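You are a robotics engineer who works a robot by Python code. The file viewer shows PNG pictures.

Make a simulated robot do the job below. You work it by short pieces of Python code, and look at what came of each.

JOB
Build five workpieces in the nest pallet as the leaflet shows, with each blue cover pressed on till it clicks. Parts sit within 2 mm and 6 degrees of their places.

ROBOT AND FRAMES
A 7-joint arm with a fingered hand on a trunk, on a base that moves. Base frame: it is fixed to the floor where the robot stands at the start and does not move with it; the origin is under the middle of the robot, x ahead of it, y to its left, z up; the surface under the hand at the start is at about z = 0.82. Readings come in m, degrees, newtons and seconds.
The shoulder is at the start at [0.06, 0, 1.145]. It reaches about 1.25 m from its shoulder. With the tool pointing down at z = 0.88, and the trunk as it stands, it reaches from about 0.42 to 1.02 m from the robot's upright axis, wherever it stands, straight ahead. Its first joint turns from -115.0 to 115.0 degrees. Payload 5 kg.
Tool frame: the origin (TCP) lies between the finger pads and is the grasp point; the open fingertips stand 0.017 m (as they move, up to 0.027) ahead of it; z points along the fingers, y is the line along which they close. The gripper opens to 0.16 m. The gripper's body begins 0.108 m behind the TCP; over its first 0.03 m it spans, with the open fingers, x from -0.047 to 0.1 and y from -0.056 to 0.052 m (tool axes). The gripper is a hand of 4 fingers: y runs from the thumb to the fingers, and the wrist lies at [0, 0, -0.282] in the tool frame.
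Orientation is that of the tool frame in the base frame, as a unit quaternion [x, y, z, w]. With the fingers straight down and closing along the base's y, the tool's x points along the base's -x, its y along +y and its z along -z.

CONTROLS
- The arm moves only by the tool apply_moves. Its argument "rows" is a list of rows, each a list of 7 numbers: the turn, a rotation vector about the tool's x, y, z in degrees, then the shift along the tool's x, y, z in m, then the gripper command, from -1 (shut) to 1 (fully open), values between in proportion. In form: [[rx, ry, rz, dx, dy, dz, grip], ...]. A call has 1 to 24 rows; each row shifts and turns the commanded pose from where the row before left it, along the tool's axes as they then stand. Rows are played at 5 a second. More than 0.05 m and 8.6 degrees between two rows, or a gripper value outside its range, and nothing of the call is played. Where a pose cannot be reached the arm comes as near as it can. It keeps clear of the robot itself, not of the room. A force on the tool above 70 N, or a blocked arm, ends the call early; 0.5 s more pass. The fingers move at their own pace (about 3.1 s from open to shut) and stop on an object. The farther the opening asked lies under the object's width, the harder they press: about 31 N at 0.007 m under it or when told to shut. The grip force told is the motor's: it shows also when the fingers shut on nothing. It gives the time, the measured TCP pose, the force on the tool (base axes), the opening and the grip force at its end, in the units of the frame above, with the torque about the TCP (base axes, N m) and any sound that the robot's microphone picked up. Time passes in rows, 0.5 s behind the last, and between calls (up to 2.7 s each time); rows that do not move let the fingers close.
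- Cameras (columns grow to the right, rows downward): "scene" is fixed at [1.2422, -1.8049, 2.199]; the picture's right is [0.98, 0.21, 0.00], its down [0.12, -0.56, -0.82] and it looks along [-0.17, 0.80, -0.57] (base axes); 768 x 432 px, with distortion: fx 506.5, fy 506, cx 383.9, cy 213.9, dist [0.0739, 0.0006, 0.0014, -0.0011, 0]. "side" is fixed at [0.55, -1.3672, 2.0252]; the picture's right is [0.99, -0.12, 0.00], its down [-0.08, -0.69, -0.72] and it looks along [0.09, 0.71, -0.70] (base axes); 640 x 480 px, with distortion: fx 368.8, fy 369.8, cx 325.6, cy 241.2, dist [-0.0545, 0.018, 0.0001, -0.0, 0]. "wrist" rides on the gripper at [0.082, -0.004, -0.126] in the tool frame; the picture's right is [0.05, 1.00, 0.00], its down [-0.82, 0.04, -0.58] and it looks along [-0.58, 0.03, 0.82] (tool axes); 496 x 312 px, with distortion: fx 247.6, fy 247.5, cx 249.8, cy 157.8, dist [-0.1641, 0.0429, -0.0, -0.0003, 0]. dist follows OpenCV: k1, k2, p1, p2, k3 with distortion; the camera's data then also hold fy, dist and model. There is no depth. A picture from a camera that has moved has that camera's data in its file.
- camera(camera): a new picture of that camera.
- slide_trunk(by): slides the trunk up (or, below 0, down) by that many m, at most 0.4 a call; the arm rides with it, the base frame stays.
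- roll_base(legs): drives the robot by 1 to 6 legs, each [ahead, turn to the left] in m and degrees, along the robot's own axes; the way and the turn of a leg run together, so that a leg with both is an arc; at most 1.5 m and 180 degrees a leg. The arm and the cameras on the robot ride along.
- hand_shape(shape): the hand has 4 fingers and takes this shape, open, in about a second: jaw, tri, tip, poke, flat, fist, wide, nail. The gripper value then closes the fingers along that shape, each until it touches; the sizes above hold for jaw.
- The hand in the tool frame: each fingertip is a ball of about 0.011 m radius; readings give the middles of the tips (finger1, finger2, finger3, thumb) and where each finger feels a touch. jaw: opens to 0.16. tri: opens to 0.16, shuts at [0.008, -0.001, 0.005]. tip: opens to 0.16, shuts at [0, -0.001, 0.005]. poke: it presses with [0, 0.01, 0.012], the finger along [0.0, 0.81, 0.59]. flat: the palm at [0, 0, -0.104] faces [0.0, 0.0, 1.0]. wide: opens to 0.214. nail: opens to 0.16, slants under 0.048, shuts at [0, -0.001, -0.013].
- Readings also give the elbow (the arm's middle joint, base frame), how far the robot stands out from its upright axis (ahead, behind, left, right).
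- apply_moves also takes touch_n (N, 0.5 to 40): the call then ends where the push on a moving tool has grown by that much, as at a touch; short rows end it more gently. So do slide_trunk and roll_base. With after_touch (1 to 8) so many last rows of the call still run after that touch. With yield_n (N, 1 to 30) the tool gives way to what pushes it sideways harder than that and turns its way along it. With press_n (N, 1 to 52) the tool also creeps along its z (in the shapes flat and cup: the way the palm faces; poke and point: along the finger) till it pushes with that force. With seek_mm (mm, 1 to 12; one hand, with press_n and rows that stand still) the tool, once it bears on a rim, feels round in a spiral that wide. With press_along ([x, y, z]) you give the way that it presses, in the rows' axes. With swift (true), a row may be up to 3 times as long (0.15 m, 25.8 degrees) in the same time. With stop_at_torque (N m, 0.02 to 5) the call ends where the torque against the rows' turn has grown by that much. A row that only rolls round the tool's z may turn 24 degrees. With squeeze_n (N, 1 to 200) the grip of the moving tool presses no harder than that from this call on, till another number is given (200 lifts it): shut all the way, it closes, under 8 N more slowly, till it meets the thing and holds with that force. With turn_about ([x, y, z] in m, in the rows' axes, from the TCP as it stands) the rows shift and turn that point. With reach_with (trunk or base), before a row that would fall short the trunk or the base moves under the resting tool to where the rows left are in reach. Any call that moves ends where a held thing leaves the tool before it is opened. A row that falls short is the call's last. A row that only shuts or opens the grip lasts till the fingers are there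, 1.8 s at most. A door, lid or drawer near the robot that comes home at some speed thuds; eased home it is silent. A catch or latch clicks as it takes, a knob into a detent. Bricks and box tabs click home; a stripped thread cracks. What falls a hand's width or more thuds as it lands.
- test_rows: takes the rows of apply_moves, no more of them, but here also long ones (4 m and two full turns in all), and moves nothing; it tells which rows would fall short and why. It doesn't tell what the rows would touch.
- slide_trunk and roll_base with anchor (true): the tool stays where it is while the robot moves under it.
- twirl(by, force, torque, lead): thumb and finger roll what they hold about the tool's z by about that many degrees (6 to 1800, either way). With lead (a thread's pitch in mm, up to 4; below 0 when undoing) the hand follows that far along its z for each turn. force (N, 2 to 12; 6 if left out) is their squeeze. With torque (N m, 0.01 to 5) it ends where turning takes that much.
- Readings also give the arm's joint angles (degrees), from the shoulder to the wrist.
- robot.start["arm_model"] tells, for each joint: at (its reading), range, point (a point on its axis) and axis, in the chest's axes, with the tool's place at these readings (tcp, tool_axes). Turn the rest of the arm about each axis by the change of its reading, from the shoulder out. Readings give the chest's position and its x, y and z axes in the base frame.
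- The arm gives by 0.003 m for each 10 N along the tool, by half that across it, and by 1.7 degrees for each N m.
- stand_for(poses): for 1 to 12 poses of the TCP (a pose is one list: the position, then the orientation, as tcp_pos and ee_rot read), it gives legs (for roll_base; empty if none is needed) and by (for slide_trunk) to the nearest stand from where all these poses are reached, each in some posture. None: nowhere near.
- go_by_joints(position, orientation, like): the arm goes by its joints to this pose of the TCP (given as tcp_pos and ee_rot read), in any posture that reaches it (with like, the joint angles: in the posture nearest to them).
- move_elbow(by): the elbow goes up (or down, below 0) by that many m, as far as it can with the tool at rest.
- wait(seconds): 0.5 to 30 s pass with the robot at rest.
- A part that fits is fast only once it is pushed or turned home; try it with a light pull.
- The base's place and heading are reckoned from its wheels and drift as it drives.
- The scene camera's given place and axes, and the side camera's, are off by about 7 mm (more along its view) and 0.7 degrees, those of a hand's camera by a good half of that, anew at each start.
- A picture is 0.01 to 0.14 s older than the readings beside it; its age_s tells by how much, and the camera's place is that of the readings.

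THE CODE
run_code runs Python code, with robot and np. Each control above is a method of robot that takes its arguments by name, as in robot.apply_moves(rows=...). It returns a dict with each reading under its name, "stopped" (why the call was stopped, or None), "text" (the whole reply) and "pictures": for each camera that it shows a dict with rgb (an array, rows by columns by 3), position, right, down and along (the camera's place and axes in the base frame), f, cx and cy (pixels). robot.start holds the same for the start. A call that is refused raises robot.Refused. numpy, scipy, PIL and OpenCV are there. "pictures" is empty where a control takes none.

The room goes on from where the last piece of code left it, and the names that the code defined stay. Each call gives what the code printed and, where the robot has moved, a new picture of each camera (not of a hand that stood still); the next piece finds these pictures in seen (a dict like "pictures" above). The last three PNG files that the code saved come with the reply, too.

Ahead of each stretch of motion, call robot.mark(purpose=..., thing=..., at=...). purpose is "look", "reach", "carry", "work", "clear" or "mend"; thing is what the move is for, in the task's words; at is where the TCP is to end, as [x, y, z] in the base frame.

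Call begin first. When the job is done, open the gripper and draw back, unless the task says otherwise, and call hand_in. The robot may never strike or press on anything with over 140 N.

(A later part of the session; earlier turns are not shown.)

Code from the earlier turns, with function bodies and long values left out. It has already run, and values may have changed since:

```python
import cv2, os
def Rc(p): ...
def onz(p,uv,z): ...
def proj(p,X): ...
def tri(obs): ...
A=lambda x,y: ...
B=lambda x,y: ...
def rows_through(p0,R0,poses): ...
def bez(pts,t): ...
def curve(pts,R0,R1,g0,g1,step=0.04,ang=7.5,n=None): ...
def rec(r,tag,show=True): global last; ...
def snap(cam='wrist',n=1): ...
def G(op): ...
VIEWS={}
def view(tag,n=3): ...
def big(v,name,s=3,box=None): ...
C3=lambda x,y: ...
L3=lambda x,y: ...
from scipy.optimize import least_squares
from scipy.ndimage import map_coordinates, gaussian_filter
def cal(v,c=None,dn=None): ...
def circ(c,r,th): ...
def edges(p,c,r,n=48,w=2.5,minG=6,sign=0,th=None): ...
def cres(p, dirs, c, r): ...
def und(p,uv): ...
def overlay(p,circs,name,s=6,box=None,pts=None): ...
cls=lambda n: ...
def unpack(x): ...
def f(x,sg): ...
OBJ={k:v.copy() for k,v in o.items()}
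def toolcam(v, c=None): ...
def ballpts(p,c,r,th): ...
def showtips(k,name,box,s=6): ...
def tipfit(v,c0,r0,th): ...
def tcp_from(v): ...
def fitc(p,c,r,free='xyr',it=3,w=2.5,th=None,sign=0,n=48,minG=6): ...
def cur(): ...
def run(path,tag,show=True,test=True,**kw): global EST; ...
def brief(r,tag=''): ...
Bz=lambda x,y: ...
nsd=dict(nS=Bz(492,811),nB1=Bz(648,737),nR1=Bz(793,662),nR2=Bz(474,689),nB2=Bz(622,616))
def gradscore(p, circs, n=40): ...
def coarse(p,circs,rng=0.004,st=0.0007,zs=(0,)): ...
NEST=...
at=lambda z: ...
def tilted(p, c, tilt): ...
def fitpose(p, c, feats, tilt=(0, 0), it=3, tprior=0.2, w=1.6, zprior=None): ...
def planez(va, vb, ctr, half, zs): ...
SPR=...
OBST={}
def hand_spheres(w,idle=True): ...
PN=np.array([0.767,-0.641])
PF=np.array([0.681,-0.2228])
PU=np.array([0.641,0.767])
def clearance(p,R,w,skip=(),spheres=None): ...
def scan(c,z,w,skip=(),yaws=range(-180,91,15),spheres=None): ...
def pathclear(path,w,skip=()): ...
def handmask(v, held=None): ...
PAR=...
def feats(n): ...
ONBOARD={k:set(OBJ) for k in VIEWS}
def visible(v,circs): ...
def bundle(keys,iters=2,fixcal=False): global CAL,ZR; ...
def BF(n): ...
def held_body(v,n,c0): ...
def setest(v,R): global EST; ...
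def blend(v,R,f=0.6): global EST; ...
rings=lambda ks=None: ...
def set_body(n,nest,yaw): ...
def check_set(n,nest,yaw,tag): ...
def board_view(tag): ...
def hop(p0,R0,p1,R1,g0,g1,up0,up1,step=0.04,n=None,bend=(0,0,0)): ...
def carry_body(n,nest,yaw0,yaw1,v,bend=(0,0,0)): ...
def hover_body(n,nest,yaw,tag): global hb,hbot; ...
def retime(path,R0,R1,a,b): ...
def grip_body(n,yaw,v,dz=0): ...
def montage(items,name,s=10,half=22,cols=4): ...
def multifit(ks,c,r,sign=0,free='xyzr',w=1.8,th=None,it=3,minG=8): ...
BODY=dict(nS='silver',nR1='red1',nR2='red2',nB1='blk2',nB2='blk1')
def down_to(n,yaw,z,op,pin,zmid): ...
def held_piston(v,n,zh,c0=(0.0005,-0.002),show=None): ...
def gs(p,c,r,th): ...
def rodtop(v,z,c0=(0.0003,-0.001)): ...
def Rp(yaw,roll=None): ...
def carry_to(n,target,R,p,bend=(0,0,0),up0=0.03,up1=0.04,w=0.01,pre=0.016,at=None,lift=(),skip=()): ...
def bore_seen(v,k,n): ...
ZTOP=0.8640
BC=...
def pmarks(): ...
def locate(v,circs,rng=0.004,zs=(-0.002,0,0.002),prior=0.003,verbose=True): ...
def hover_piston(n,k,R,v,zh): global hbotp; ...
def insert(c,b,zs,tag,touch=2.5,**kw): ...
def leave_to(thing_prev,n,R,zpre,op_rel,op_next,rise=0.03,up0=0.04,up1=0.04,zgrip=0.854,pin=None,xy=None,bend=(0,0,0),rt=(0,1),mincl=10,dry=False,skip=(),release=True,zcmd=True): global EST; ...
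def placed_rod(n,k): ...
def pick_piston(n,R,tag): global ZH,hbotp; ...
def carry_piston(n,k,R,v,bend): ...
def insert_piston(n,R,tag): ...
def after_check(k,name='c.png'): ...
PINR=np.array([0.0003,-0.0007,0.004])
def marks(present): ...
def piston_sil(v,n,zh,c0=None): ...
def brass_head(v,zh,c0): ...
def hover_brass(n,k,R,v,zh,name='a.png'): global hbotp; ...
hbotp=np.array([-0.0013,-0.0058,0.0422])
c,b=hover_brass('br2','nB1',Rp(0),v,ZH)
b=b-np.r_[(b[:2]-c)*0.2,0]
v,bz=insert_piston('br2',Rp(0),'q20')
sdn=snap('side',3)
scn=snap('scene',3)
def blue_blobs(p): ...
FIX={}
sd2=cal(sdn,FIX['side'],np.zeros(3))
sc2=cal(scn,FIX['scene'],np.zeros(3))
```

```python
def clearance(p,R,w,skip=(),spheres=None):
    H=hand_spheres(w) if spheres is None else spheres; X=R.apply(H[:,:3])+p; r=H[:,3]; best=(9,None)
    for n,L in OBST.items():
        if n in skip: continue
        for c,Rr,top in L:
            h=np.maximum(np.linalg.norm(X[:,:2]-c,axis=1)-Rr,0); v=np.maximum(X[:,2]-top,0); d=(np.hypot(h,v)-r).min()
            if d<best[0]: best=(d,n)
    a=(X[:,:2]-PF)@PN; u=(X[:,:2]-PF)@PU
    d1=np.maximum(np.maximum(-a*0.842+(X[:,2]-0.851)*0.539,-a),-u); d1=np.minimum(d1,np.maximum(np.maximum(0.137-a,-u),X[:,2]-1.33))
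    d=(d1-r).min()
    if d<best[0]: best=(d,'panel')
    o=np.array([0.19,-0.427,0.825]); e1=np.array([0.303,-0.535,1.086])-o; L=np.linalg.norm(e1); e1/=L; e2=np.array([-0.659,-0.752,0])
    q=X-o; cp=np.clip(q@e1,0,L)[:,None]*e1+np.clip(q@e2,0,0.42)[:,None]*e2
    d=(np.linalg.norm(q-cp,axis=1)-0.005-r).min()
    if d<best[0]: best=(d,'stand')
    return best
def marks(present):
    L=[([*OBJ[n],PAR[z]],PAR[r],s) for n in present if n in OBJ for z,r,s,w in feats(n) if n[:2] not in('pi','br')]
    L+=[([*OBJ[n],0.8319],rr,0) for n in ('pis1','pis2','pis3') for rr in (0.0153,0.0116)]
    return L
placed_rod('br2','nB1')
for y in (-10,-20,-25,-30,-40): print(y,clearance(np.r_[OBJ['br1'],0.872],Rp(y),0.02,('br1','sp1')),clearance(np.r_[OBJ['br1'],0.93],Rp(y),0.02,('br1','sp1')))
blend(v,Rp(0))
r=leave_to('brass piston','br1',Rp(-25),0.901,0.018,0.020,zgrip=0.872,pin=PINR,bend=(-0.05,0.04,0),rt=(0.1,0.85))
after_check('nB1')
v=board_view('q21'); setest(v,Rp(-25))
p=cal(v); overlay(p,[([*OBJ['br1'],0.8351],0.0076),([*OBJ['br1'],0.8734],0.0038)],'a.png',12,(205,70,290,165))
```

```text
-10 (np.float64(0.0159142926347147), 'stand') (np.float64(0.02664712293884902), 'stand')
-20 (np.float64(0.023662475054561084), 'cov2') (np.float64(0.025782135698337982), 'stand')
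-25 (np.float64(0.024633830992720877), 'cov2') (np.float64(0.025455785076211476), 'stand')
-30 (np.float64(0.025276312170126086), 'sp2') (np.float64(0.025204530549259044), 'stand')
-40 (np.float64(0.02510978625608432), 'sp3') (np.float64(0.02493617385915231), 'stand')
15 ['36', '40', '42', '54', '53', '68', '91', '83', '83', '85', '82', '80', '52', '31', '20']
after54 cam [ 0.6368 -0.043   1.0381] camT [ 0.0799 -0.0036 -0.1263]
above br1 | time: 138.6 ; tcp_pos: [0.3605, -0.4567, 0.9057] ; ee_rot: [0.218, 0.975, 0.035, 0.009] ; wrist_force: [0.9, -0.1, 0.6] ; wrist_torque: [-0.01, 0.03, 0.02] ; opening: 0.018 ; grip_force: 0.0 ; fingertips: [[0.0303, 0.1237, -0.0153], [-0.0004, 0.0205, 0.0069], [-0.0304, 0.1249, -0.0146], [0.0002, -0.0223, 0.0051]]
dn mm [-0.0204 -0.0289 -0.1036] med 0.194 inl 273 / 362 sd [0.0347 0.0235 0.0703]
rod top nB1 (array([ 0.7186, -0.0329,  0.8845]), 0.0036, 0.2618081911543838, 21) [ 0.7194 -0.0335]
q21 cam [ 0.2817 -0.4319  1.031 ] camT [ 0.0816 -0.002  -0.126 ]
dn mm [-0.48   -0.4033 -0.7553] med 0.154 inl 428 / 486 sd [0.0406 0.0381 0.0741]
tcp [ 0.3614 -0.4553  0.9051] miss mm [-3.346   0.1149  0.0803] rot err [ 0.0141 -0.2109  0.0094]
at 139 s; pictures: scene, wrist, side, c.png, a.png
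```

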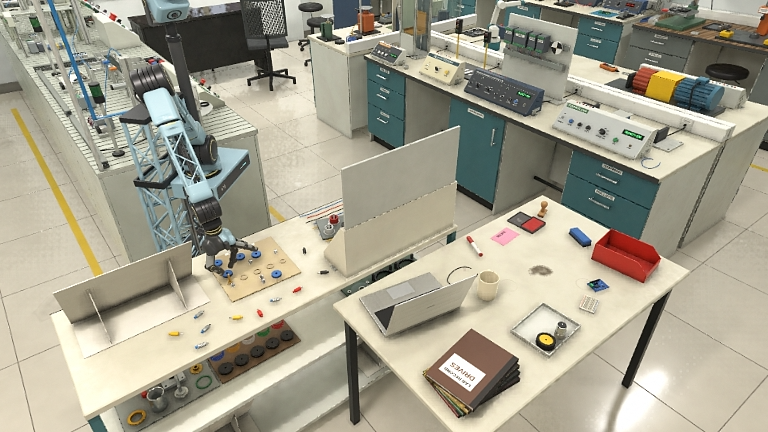

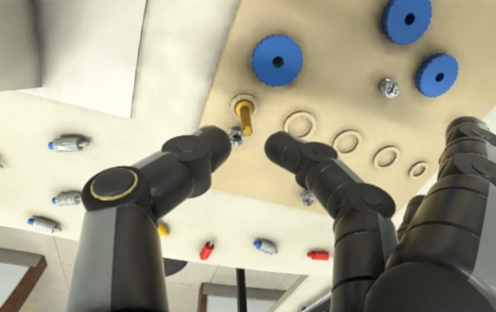

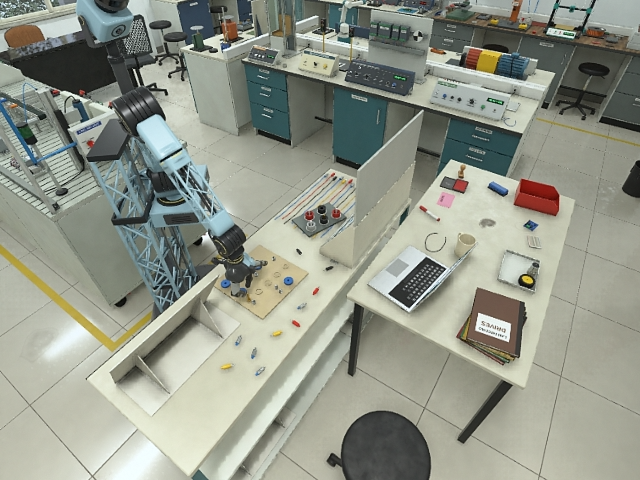

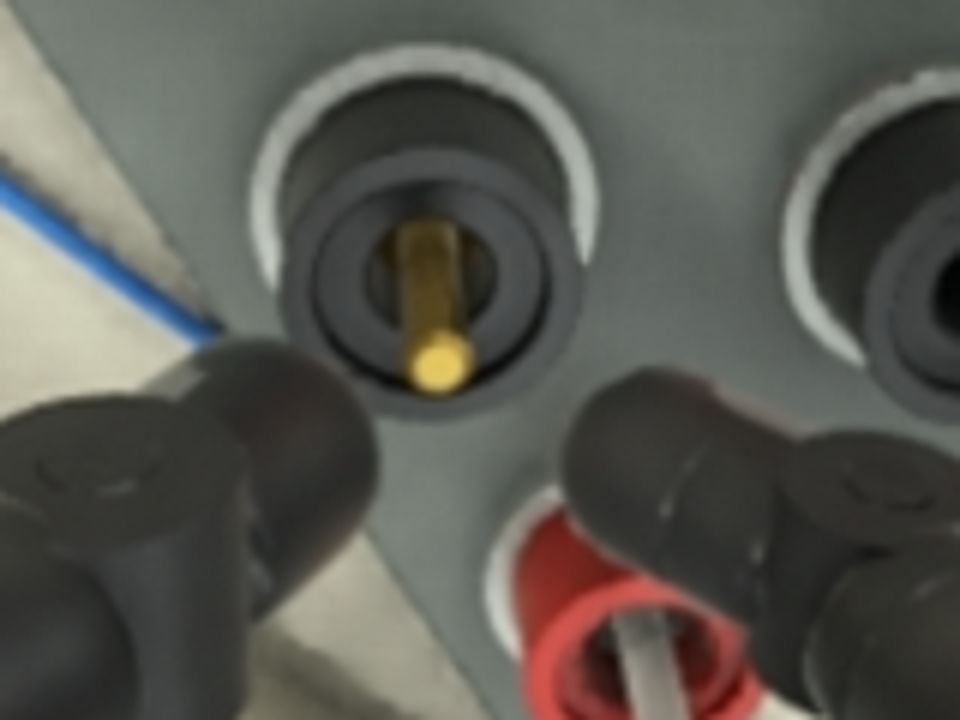

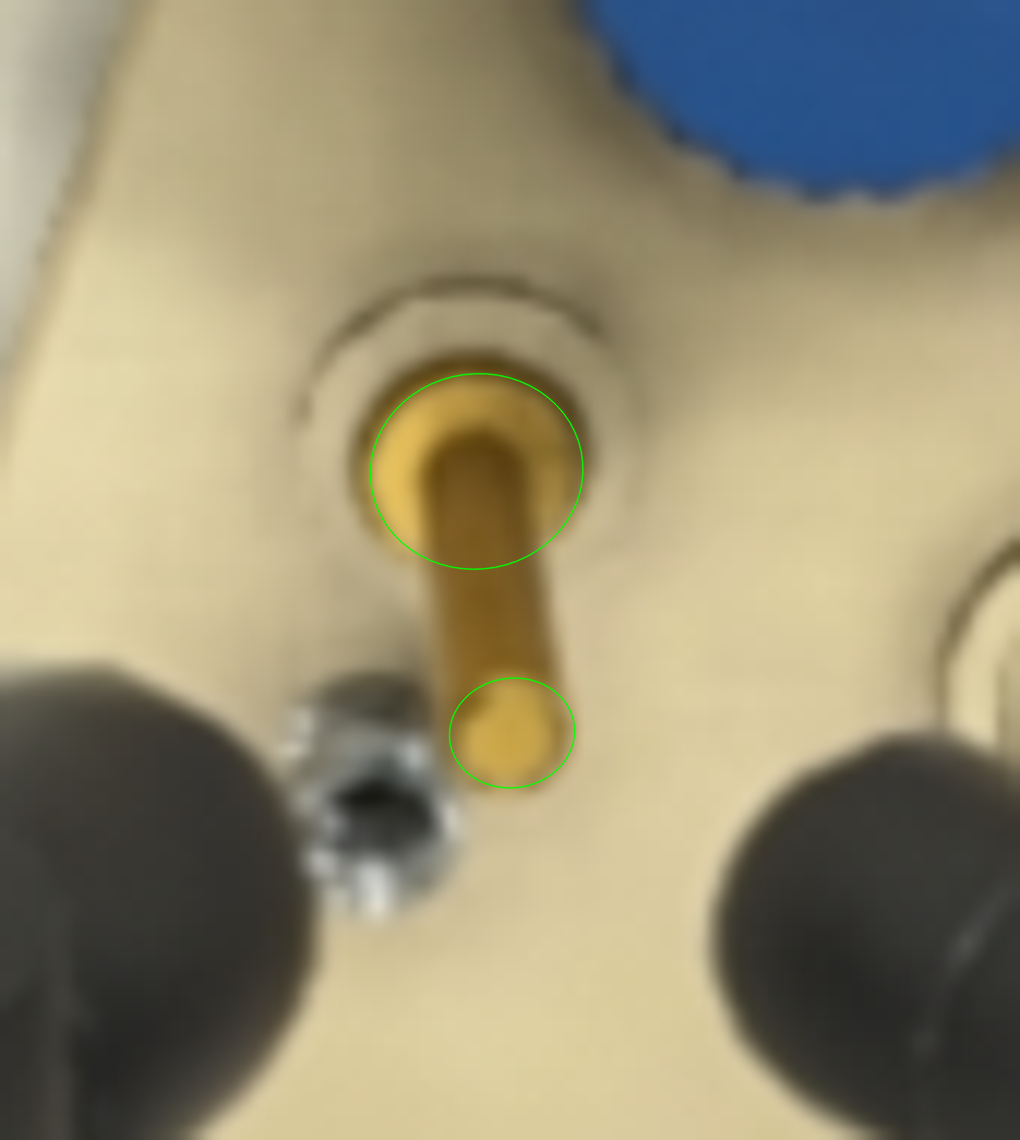

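```python
OBJ['br1']=np.array([0.3643,-0.4559])
v=pick_piston('br1',Rp(-25),'q22')
hbotp=hbotp+[0,-0.001,0]
r=carry_piston('br1','nB2',Rp(-25),v,(-0.04,0.03,0))
v=view('q23'); c,b=hover_brass('br1','nB2',Rp(-25),v,ZH)
```

```text
grip br1 | time: 141.1 ; tcp_pos: [0.3661, -0.456, 0.8721] ; ee_rot: [0.218, 0.975, 0.035, 0.009] ; wrist_force: [-0.7, 0.7, 0.4] ; wrist_torque: [-0.04, -0.02, 0.0] ; opening: 0.0025 ; grip_force: 7.8 ; fingertips: [[0.0304, 0.1093, -0.0026], [0.0001, 0.0122, 0.0058], [-0.0295, 0.1088, -0.0033], [0.0002, -0.0137, 0.0042]] ; touch: [-, [0.0004, 0.0042, 0.0055], -, [0.001, -0.0039, 0.005]]
q22 cam [ 0.2863 -0.4318  0.998 ] camT [ 0.0822 -0.003  -0.1266]
dn mm [ 0.6744  0.2793 -0.6299] med 0.164 inl 317 / 406 sd [0.0339 0.0308 0.0558]
tcp [ 0.367  -0.4548  0.8722] miss mm [2.3008 0.8256 0.1871] rot err [-0.1109 -0.1615  0.0103]
head in tool [ 0.0022 -0.0047  0.0369] rod top [-0.0002 -0.0004 -0.0014]
Traceback (most recent call last):
  File "code63", line 3, in <module>
    v=pick_piston('br1',Rp(-25),'q22')
  File "code51", line 9, in pick_piston
    assert 0.003<r['opening']<0.009
           ^^^^^^^^^^^^^^^^^^^^^^^^
AssertionError
at 141 s; pictures: scene, wrist, side, b.png
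```

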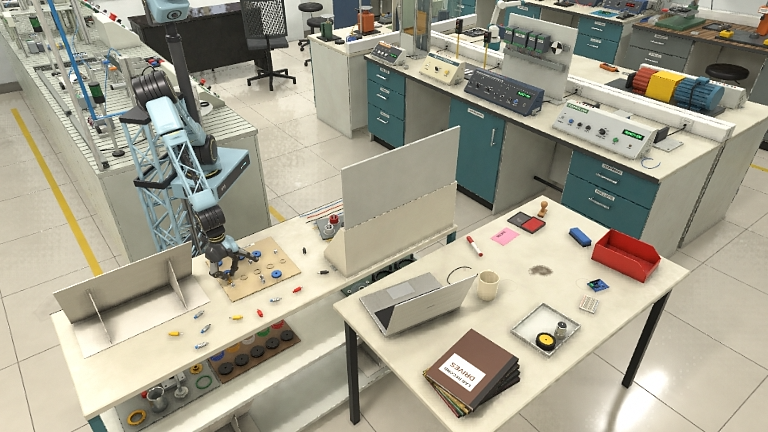

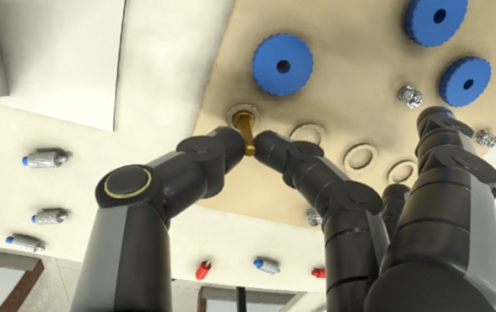

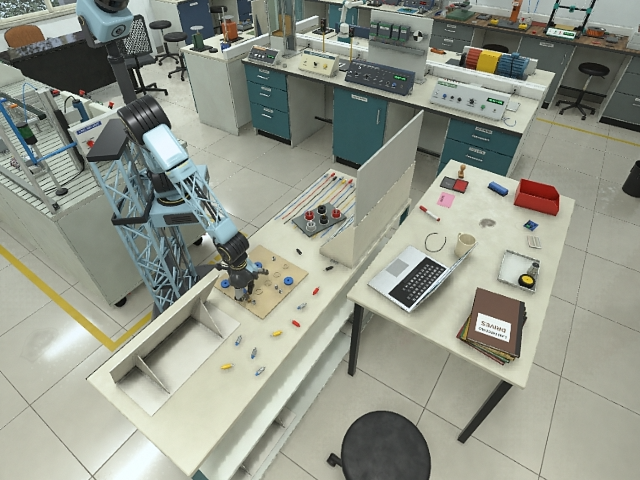

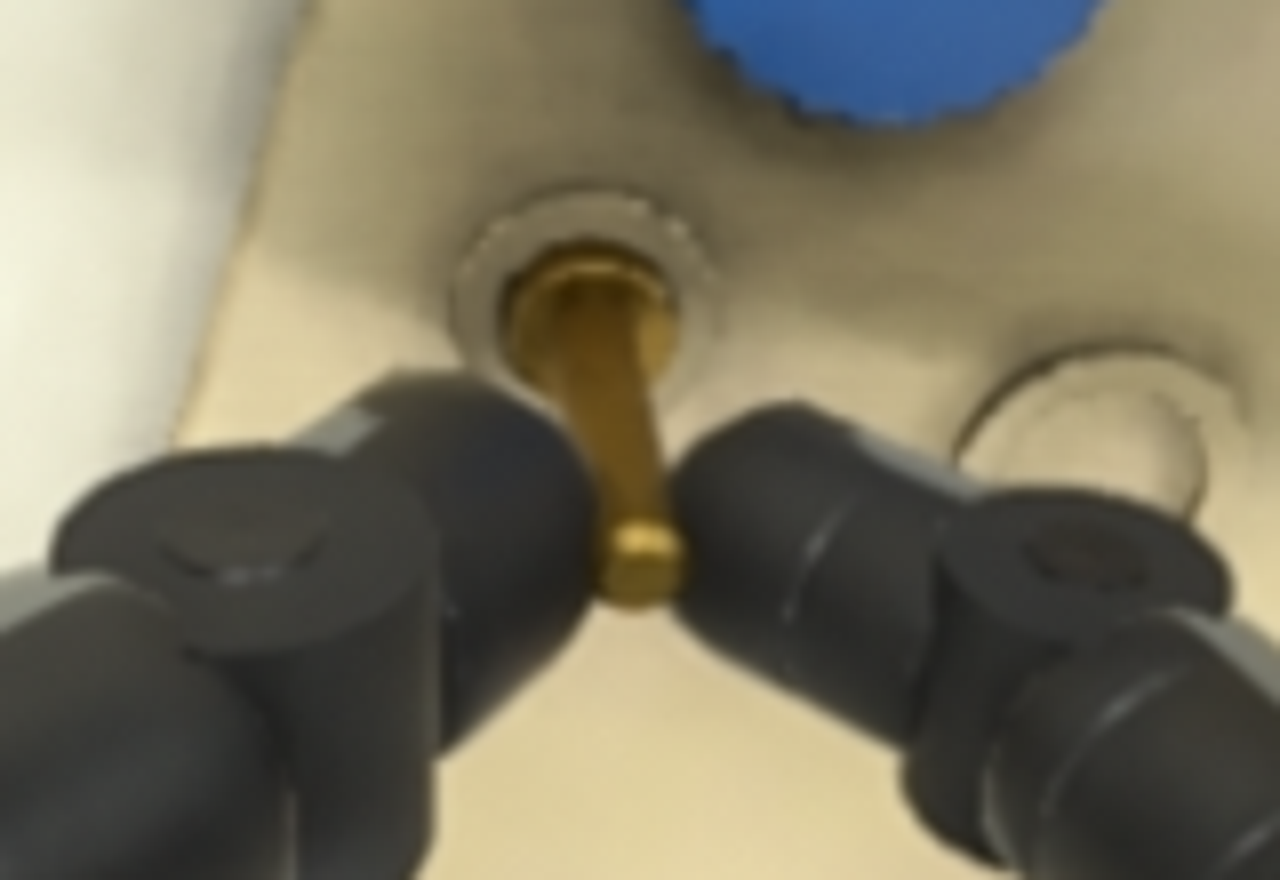

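```python
v=VIEWS['q22']; top,t=brass_head(v,ZH,(0.002,-0.0045)); hbotp=top[0]+[0.0002,-0.0007,0.007]
r=carry_piston('br1','nB2',Rp(-25),v,(-0.04,0.03,0))
v=view('q23'); c,b=hover_brass('br1','nB2',Rp(-25),v,ZH)
```

```text
top face (array([ 0.0026, -0.0043,  0.0369]), np.float64(0.0075785088482913585), 0.11696652115586922, 40) profile [34. 35. 37. 38. 40. 42. 42. 42. 42. 41. 40. 39. 38. 38. 40. 44. 49. 54. 60. 65.]
21 ['0.877', '0.889', '0.917', '0.932', '0.938', '0.941', '0.944', '0.947', '0.949', '0.950', '0.951', '0.952', '0.952', '0.952', '0.952', '0.950', '0.948', '0.943', '0.928', '0.917', '0.912'] ['19', '29', '28', '61', '86', '85', '85', '88', '86', '87', '86', '66', '59', '65', '56', '48', '52', '49', '45', '34', '29']
carry br1 | time: 146.3 ; tcp_pos: [0.7211, 0.0446, 0.9103] ; ee_rot: [0.218, 0.975, 0.032, 0.007] ; wrist_force: [0.7, 0.3, 0.3] ; wrist_torque: [0.02, -0.04, -0.01] ; opening: 0.0022 ; grip_force: 8.1 ; fingertips: [[0.0309, 0.0954, 0.0047], [0.0001, 0.0122, 0.0058], [-0.0301, 0.0969, 0.0041], [0.0002, -0.0137, 0.0042]] ; touch: [-, [0.0007, 0.0045, 0.0058], -, [0.0008, -0.004, 0.0048]]
q23 cam [0.644  0.0691 1.0367] camT [ 0.0802 -0.0024 -0.1268]
dn mm [ 0.1734 -1.2094  0.5313] med 0.198 inl 269 / 355 sd [0.0284 0.0356 0.0753]
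body nB2 [0.7191 0.0444 0.864 ] res 0.238 57 nest [0.7188 0.0447]
top face (array([ 0.002 , -0.0042,  0.0369]), np.float64(0.007825277565831418), 0.15351459488863575, 39) profile [ 1.  0.  0.  0.  1.  1.  2.  2.  3.  5. 11. 17. 23. 29. 35. 41. 48. 56. 62. 67.]
tcp [0.7235 0.0444 0.9116] miss mm [ 1.3278 -0.6876 -0.4877] rot err [-0.1582  0.1757 -0.0546]
bottom [0.7207 0.0434 0.8675] off mm [ 1.8345 -1.0123]
at 146 s; pictures: scene, wrist, side, a.png
```

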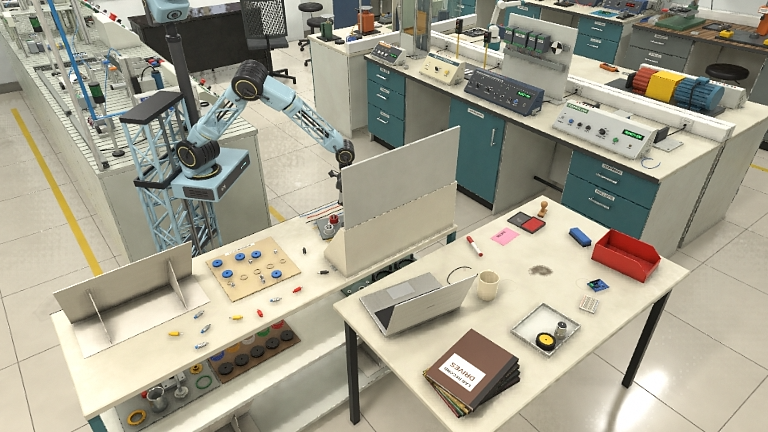

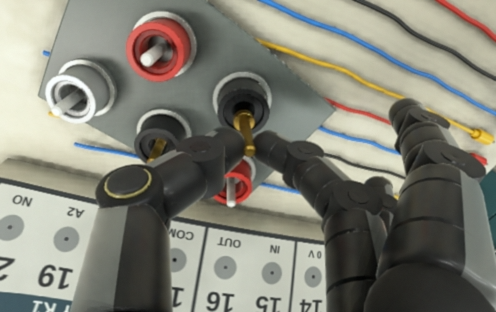

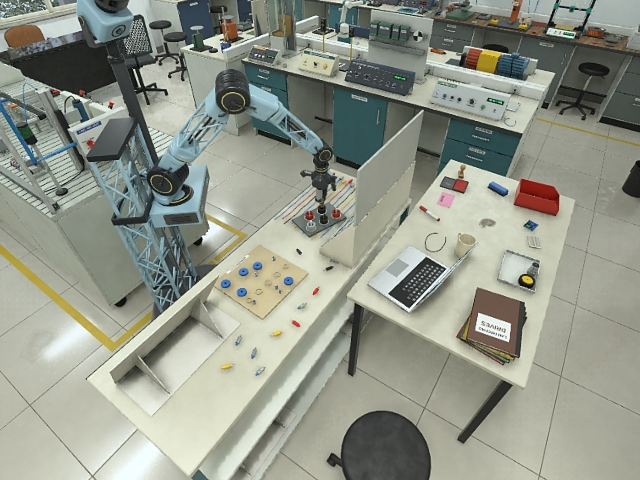

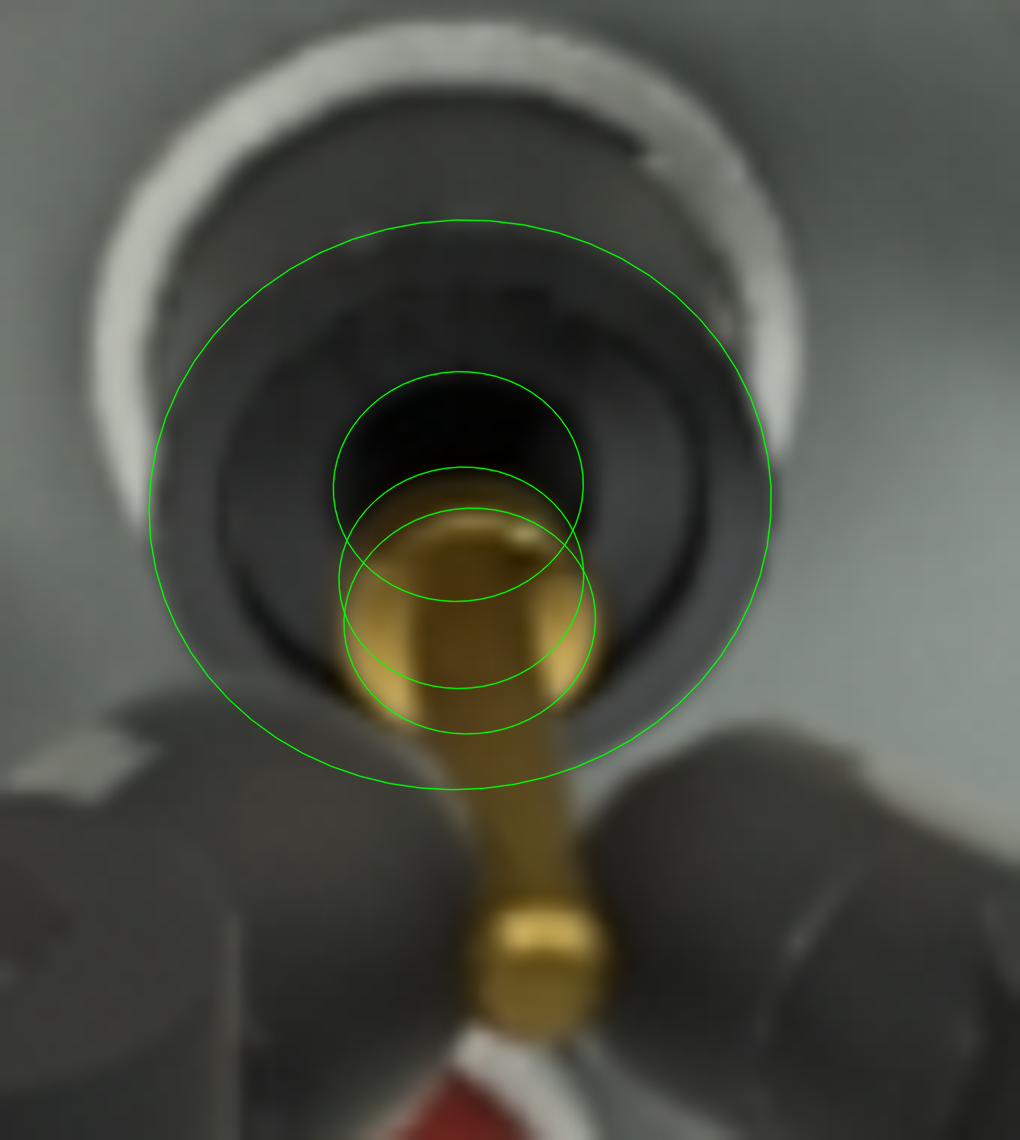

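```python
b=b-np.r_[(b[:2]-c)*0.15,0]
r=insert(c,b,(0.865,0.8628),'line up br1')
v=view('q24'); c,b=hover_brass('br1','nB2',Rp(-25),v,ZH)
PZS=(0.8605,0.858,0.8555,0.852,0.848,0.844,0.841,0.8395)
if np.linalg.norm(b[:2]-c)<0.0015:
    b=b-np.r_[(b[:2]-c)*0.2,0]; v,bz=insert_piston('br1',Rp(-25),'q25')
```

```text
line up br1 | time: 147.2 ; tcp_pos: [0.7193, 0.0446, 0.9066] ; ee_rot: [0.218, 0.975, 0.032, 0.007] ; wrist_force: [-0.6, -0.8, -0.1] ; wrist_torque: [-0.01, 0.01, 0.02] ; opening: 0.0022 ; grip_force: 7.6 ; fingertips: [[0.0309, 0.0954, 0.0047], [0.0001, 0.0122, 0.0058], [-0.0301, 0.0969, 0.0041], [0.0002, -0.0137, 0.0042]] ; touch: [-, [0.0018, 0.0041, 0.0064], -, [0.001, -0.0036, 0.0049]]
q24 cam [0.6402 0.0698 1.0309] camT [ 0.0823 -0.0027 -0.1247]
dn mm [ 1.6057 -1.0236  0.9004] med 0.192 inl 256 / 326 sd [0.0294 0.0385 0.0755]
body nB2 [0.7192 0.0444 0.864 ] res 0.296 50 nest [0.7188 0.0447]
top face (array([ 0.0021, -0.0043,  0.0369]), np.float64(0.007812178614653306), 0.13571194326185762, 39) profile [ 0. -0. -0. -0. -0. -0. -0.  1.  2.  4.  8. 13. 19. 24. 30. 36. 44. 52. 59. 64.]
tcp [0.721  0.0452 0.9062] miss mm [-0.896  -0.0888 -0.7357] rot err [-0.2086  0.2151 -0.0572]
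bottom [0.7181 0.0442 0.8621] off mm [-0.8091 -0.3076]
insert br1 | time: 149.1 ; tcp_pos: [0.7217, 0.0461, 0.884] ; ee_rot: [0.218, 0.975, 0.032, 0.007] ; wrist_force: [-0.5, -0.3, -0.5] ; wrist_torque: [0.0, 0.01, 0.02] ; opening: 0.0022 ; grip_force: 8.4 ; fingertips: [[0.0309, 0.0954, 0.0047], [0.0001, 0.0122, 0.0058], [-0.0301, 0.0969, 0.0041], [0.0002, -0.0137, 0.0042]] ; touch: [-, [0.0014, 0.0041, 0.0054], -, [0.0014, -0.0037, 0.0059]]
q25 cam [0.6432 0.0695 1.0099] camT [ 0.081  -0.004  -0.1264]
dn mm [ 0.0045 -0.7703  0.2607] med 0.221 inl 245 / 332 sd [0.0281 0.0392 0.0663]
tcp [0.7226 0.0453 0.8846] miss mm [ 0.8981 -0.1079  0.9819] rot err [-0.1871  0.1667  0.042 ]
bottom [0.7197 0.0443 0.8405] top [ 0.001  -0.0006 -0.0014]
at 149 s; pictures: scene, wrist, side, a.png, b.png
```

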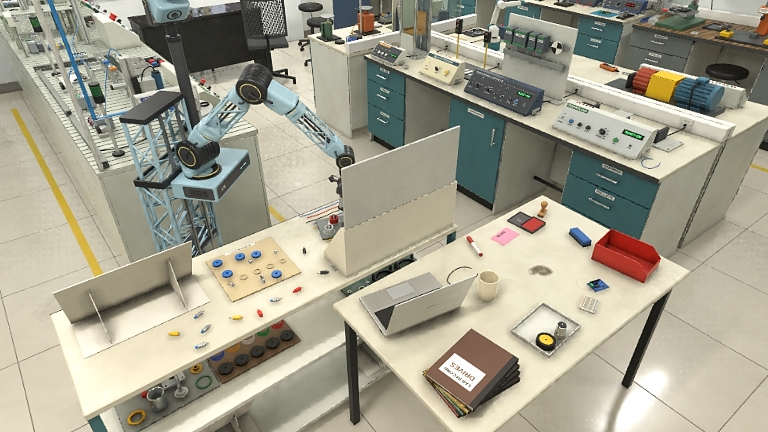

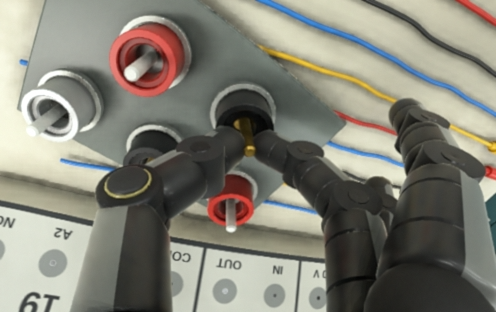

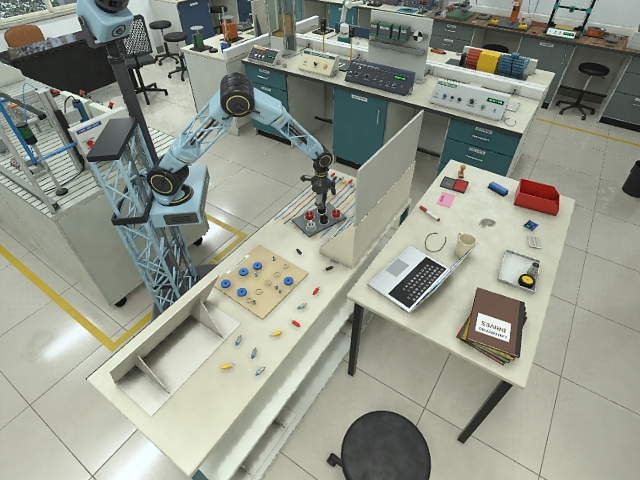

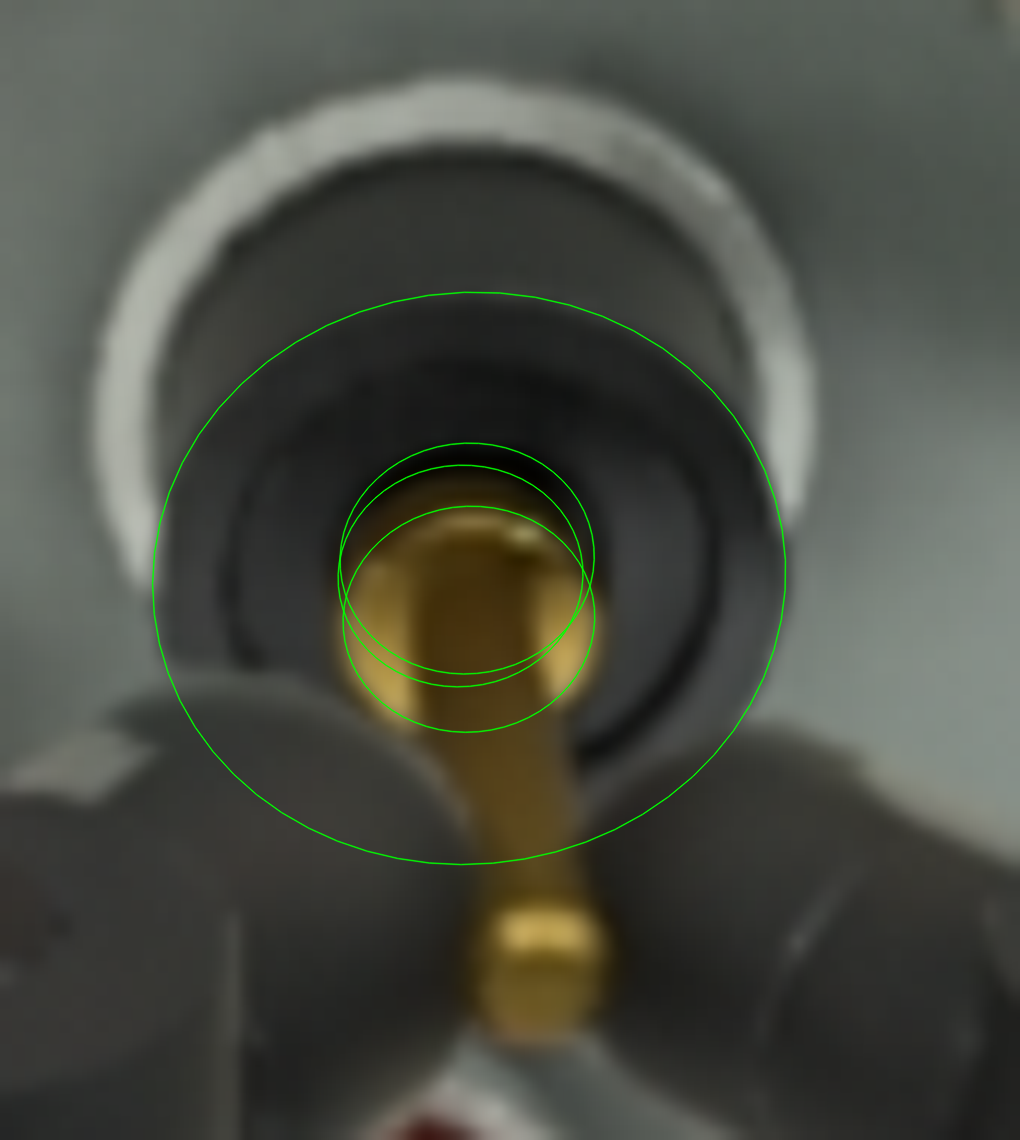

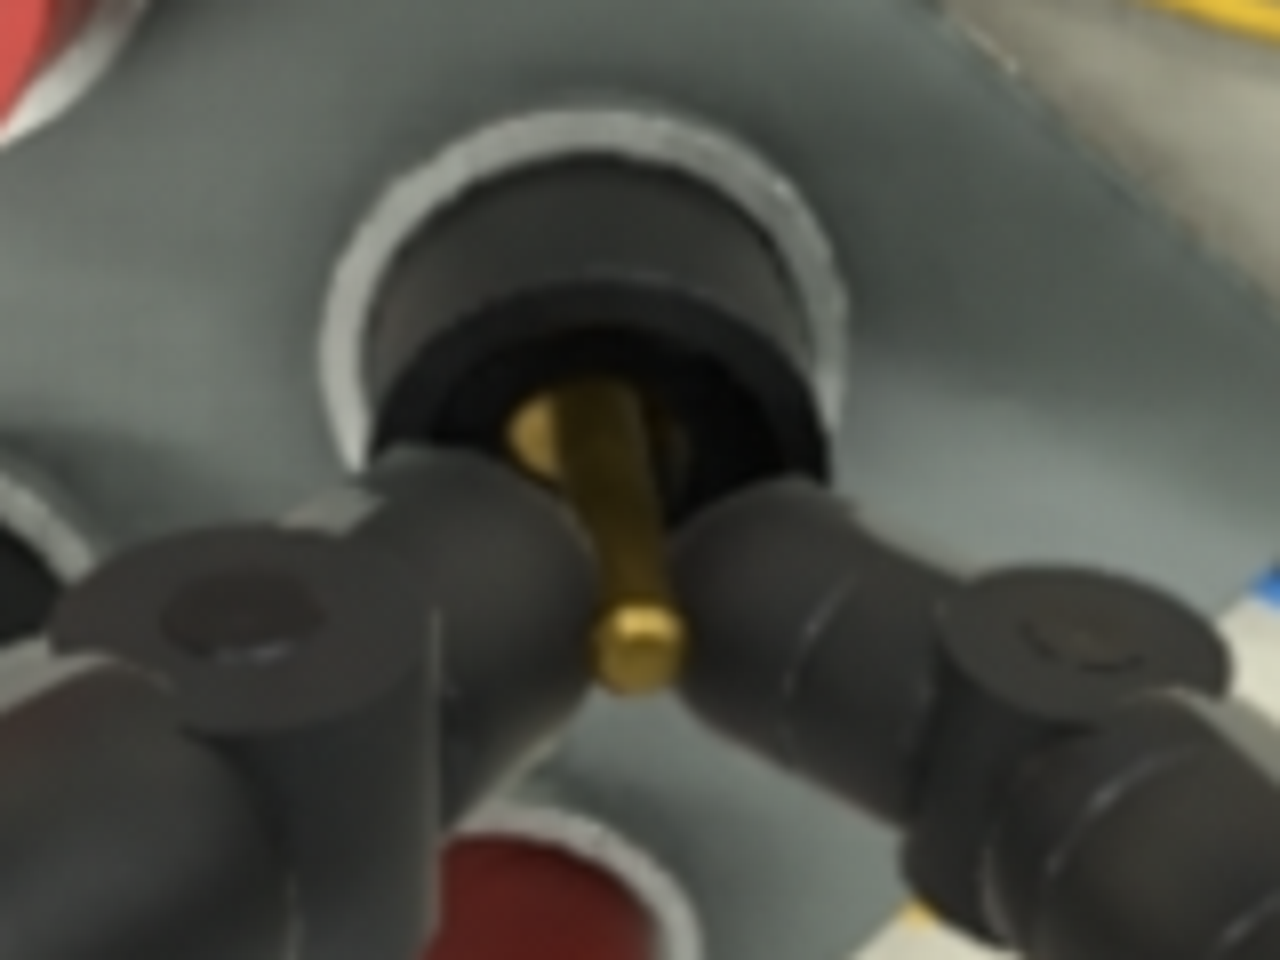

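```python
BV=[k for k in ONBOARD if k in VIEWS and not k.startswith('p')]
def spring_views(n):
    out=[]
    for k in BV:
        v=VIEWS[k]; p=cal(v); c=np.r_[OBJ[n],0.835]; d=(c-p['position'])@Rc(p)
        if d[2]<0.05 or abs(d[0]/d[2])>1.0 or abs(d[1]/d[2])>0.62 or np.linalg.norm(d)>0.27: continue
        u=proj(p,c).astype(int); 
        if min(u[0],u[1],495-u[0],311-u[1])<18: continue
        if handmask(v)[u[1]-10:u[1]+10,u[0]-10:u[0]+10].any(): continue
        out.append(k)
    return out
def sil_edges(p,c,z0,z1,r,img,w=2.5,n=40):
    th=np.linspace(0,2*np.pi,60); U=np.r_[proj(p,circ([*c,z0],r,th)),proj(p,circ([*c,z1],r,th))]
    a=np.linspace(0,2*np.pi,n,endpoint=False); N=np.c_[np.cos(a),np.sin(a)]; j=np.argmax(U@N.T,0); P=U[j]
    s=np.arange(-w,w+.01,0.1); H=[]
    for q,nn in zip(P,N):
        pr=map_coordinates(img,[q[1]+nn[1]*s,q[0]+nn[0]*s],order=1); lo,hi=pr[:8].mean(),pr[-8:].mean()
        k=np.argmin(np.abs(pr-(lo+hi)/2)); H.append(q@nn+s[k] if hi-lo>0.08 else np.nan)
    return N,np.array(H)
def support(p,c,z0,z1,r,N):
    th=np.linspace(0,2*np.pi,60); U=np.r_[proj(p,circ([*c,z0],r,th)),proj(p,circ([*c,z1],r,th))]; return (U@N.T).max(0)
def chroma(v):
    f=v['rgbf']; return (f[...,0]-f[...,2])/(f.sum(2)/3+25)
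SPG=np.array([0.8281,0.842,0.0065])
SV={n:spring_views(n) for n in SPR}; print(SV)
for it in range(4):
    O=[]
    for n in SPR:
        for k in SV[n]:
            if k in('r6','k6','r2'): pass
            p=cal(VIEWS[k]); N,H=sil_edges(p,OBJ[n],*SPG,chroma(VIEWS[k]),w=4 if it<2 else 2.5); ok=~np.isnan(H); O.append((n,p,N[ok],H[ok]))
    nm=list(SPR)
    f=lambda x:np.concatenate([support(p,x[3+2*nm.index(n):5+2*nm.index(n)],*x[:3],N)-H for n,p,N,H in O])
    s=least_squares(f,np.r_[SPG,np.ravel([OBJ[n] for n in nm])],x_scale=1e-3,loss='cauchy',f_scale=0.4,max_nfev=10); SPG=s.x[:3]
    for i,n in enumerate(nm): OBJ[n]=s.x[3+2*i:5+2*i].copy()
    print(SPG,np.median(np.abs(s.fun)))
print({n:OBJ[n] for n in SPR})
its=[(k,[*OBJ[n],0.835],[([*OBJ[n],SPG[0]],SPG[2]),([*OBJ[n],SPG[1]],SPG[2])]) for n in SPR for k in SV[n][:4]]
montage(its,'a.png',s=9,half=17,cols=4)
```

```text
{'sp1': ['k2', 'q7', 'q8', 'q11', 'q12'], 'sp2': ['s1', 's2', 'k1', 'k2', 'k5', 'k6', 'q7', 'q8', 'q11', 'q12', 'q21'], 'sp3': ['r5', 'r6', 'q1', 'q2', 'q3', 'q16', 'q17'], 'sp4': ['r5', 'r6', 'q1', 'q2', 'q3', 'q16', 'q17'], 'sp5': ['k1', 'q1', 'q2', 'q3', 'q7', 'q16', 'q17']}
[0.8302 0.8427 0.0063] 0.40729500596097523
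[0.8307 0.843  0.0064] 0.4295505000944395
[0.8305 0.8431 0.0064] 0.3120639823397404
[0.8304 0.8431 0.0064] 0.3097409466619112
{'sp1': array([ 0.3851, -0.4728]), 'sp2': array([ 0.3933, -0.329 ]), 'sp3': array([ 0.4755, -0.4083]), 'sp4': array([ 0.4917, -0.4312]), 'sp5': array([ 0.4705, -0.2476])}
at 149 s; pictures: a.png
```

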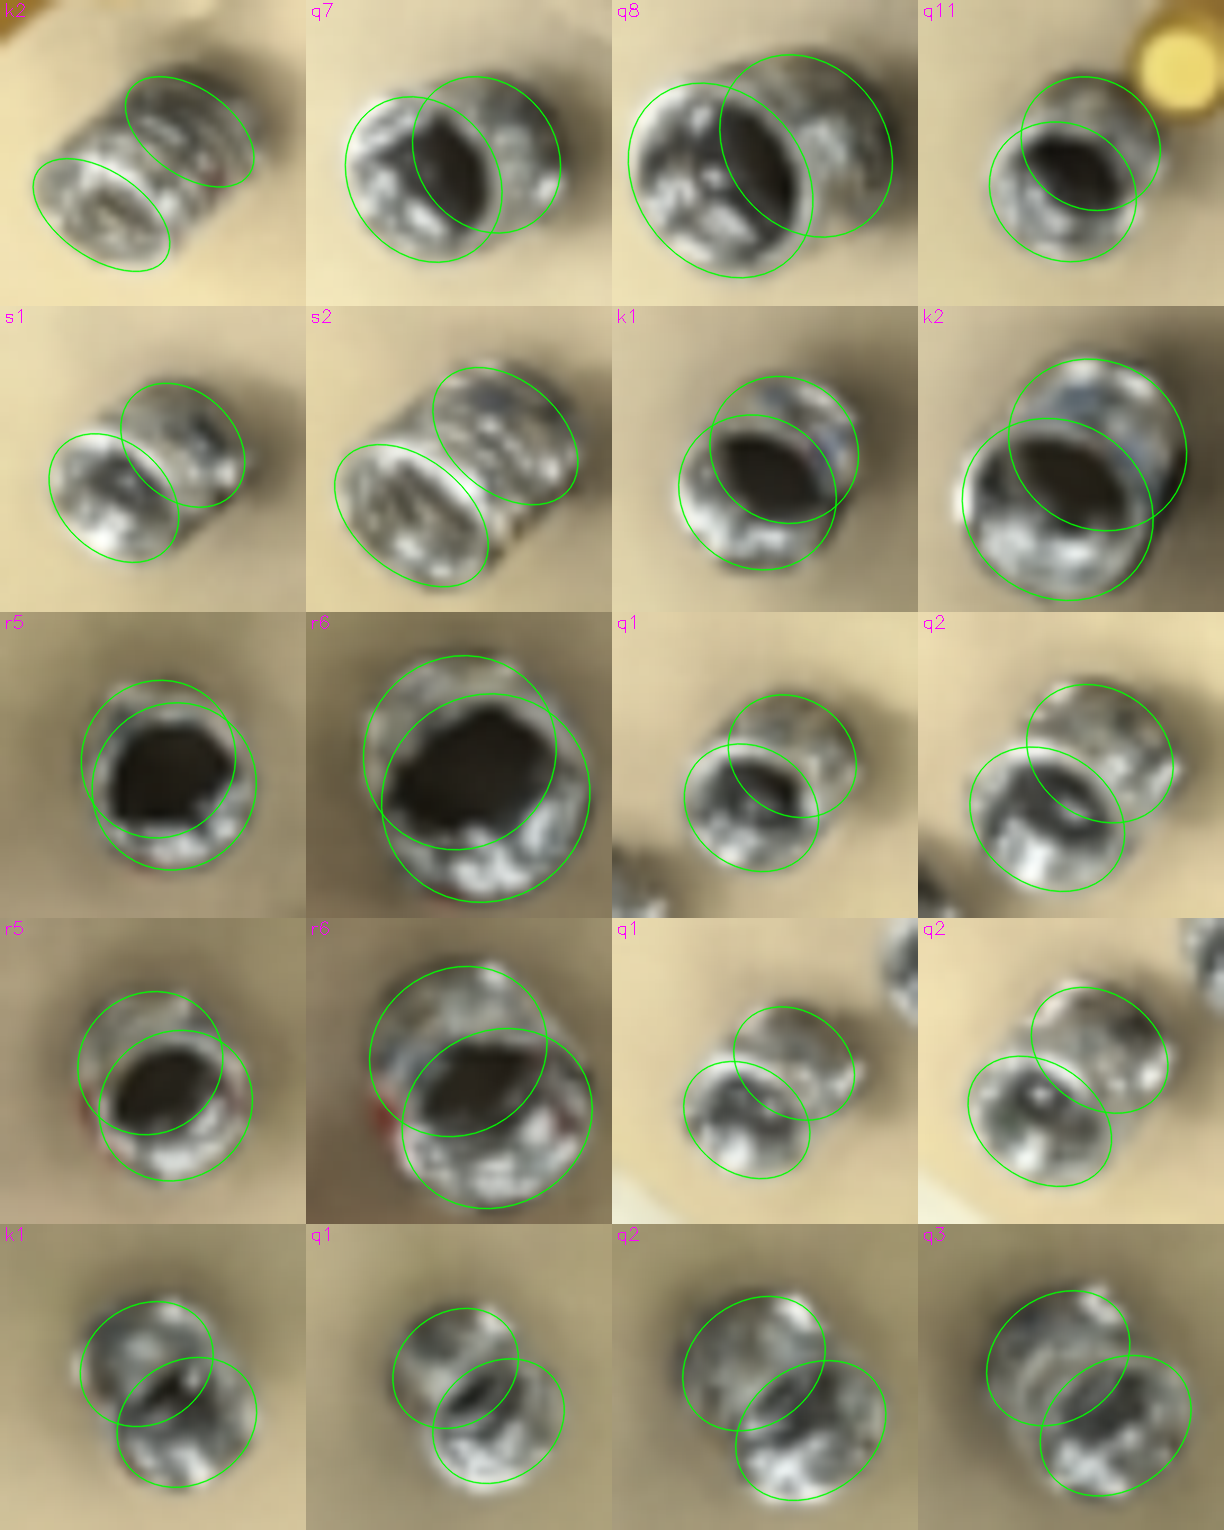

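```python
placed_rod('br1','nB2')
for n in ('pis1','pis2','pis3'): OBST['collar'+n]=[(OBJ[n],0.0155,0.832)]
for n in ('br1','br2'): OBST['collar'+n]=[(OBJ[n],0.0128,0.832)]
for n in SPR: OBST[n]=[(OBJ[n],0.0066,0.844)]
for i in range(1,6): OBST[f'cov{i}']=[(OBJ[f'cov{i}'],0.0198,0.8407)]
def scan(c,z,w,skip=(),yaws=range(-180,91,15),Rf=Rp):
    out=[]
    for y in yaws:
        d,n=clearance(np.r_[c,z],Rf(y),w,skip); out.append(f'{y}:{d*1e3:.0f}{n if d<0.006 else ""}')
    return ' '.join(out)
done=[]
for n in ('sp5','sp4','sp3','sp2','sp1'):
    done.append(n); print(n,scan(OBJ[n],0.845,0.022,tuple(done),range(-110,41,10)))
ROD=dict(nR1='pis3',nS='pis2',nR2='pis1',nB1='br2',nB2='br1')
for k in NEST: print(k,scan(BC[k],0.884,0.022,(BODY[k],ROD[k]),range(-80,41,10)))
```

```text
sp5 -110:14 -100:1plug6 -90:-2plug6 -80:1plug6 -70:8 -60:-2plug6 -50:-2plug6 -40:6plug6 -30:21 -20:29 -10:31 0:27 10:22 20:19 30:16 40:14
sp4 -110:-3sp3 -100:1sp3 -90:6sp3 -80:10 -70:12 -60:8 -50:7 -40:8 -30:8 -20:3collarpis3 -10:2sp3 0:-1sp3 10:-4sp3 20:-7sp3 30:-9sp3 40:-9sp3
sp3 -110:-0collarpis2 -100:3collarpis2 -90:7 -80:7 -70:6cov5 -60:5cov5 -50:6 -40:8 -30:7 -20:5collarpis3 -10:9 0:8 10:6collarpis3 20:5sp2 30:-1sp2 40:5collarpis2
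sp2 -110:-4cov3 -100:-3cov3 -90:-0cov3 -80:3cov3 -70:3collarpis3 -60:7 -50:6 -40:3cov4 -30:1cov4 -20:-1cov4 -10:-2cov4 0:-1cov4 10:-0cov4 20:1cov4 30:4cov4 40:7
sp1 -110:-7collarbr1 -100:-7collarbr1 -90:-5collarbr1 -80:-2collarbr1 -70:2collarbr1 -60:6collarbr1 -50:4collarpis2 -40:4collarpis2 -30:9 -20:5collarpis2 -10:4collarpis2 0:1collarbr1 10:-1collarbr1 20:-4cov2 30:-3cov2 40:-2collarbr1
nS -80:4br2 -70:8 -60:15 -50:7 -40:4br2 -30:9 -20:2pis1 -10:6 0:14 10:7 20:2pis1 30:8 40:17
nR2 -80:4br1 -70:8 -60:15 -50:7 -40:4br1 -30:10 -20:18 -10:22 0:21 10:22 20:23 30:25 40:23
nB2 -80:19 -70:20 -60:19 -50:20 -40:22 -30:24 -20:24 -10:22 0:21 10:22 20:23 30:25 40:23
nR1 -80:-12panel -70:0panel -60:12 -50:20 -40:22 -30:24 -20:25 -10:25 0:25 10:25 20:17 30:8 40:2br1
nB1 -80:4pis3 -70:7 -60:15 -50:7 -40:4pis3 -30:9 -20:2br1 -10:6br1 0:14 10:7 20:2br1 30:7 40:2pis1
at 149 s; pictures: none, as the robot has not moved
```

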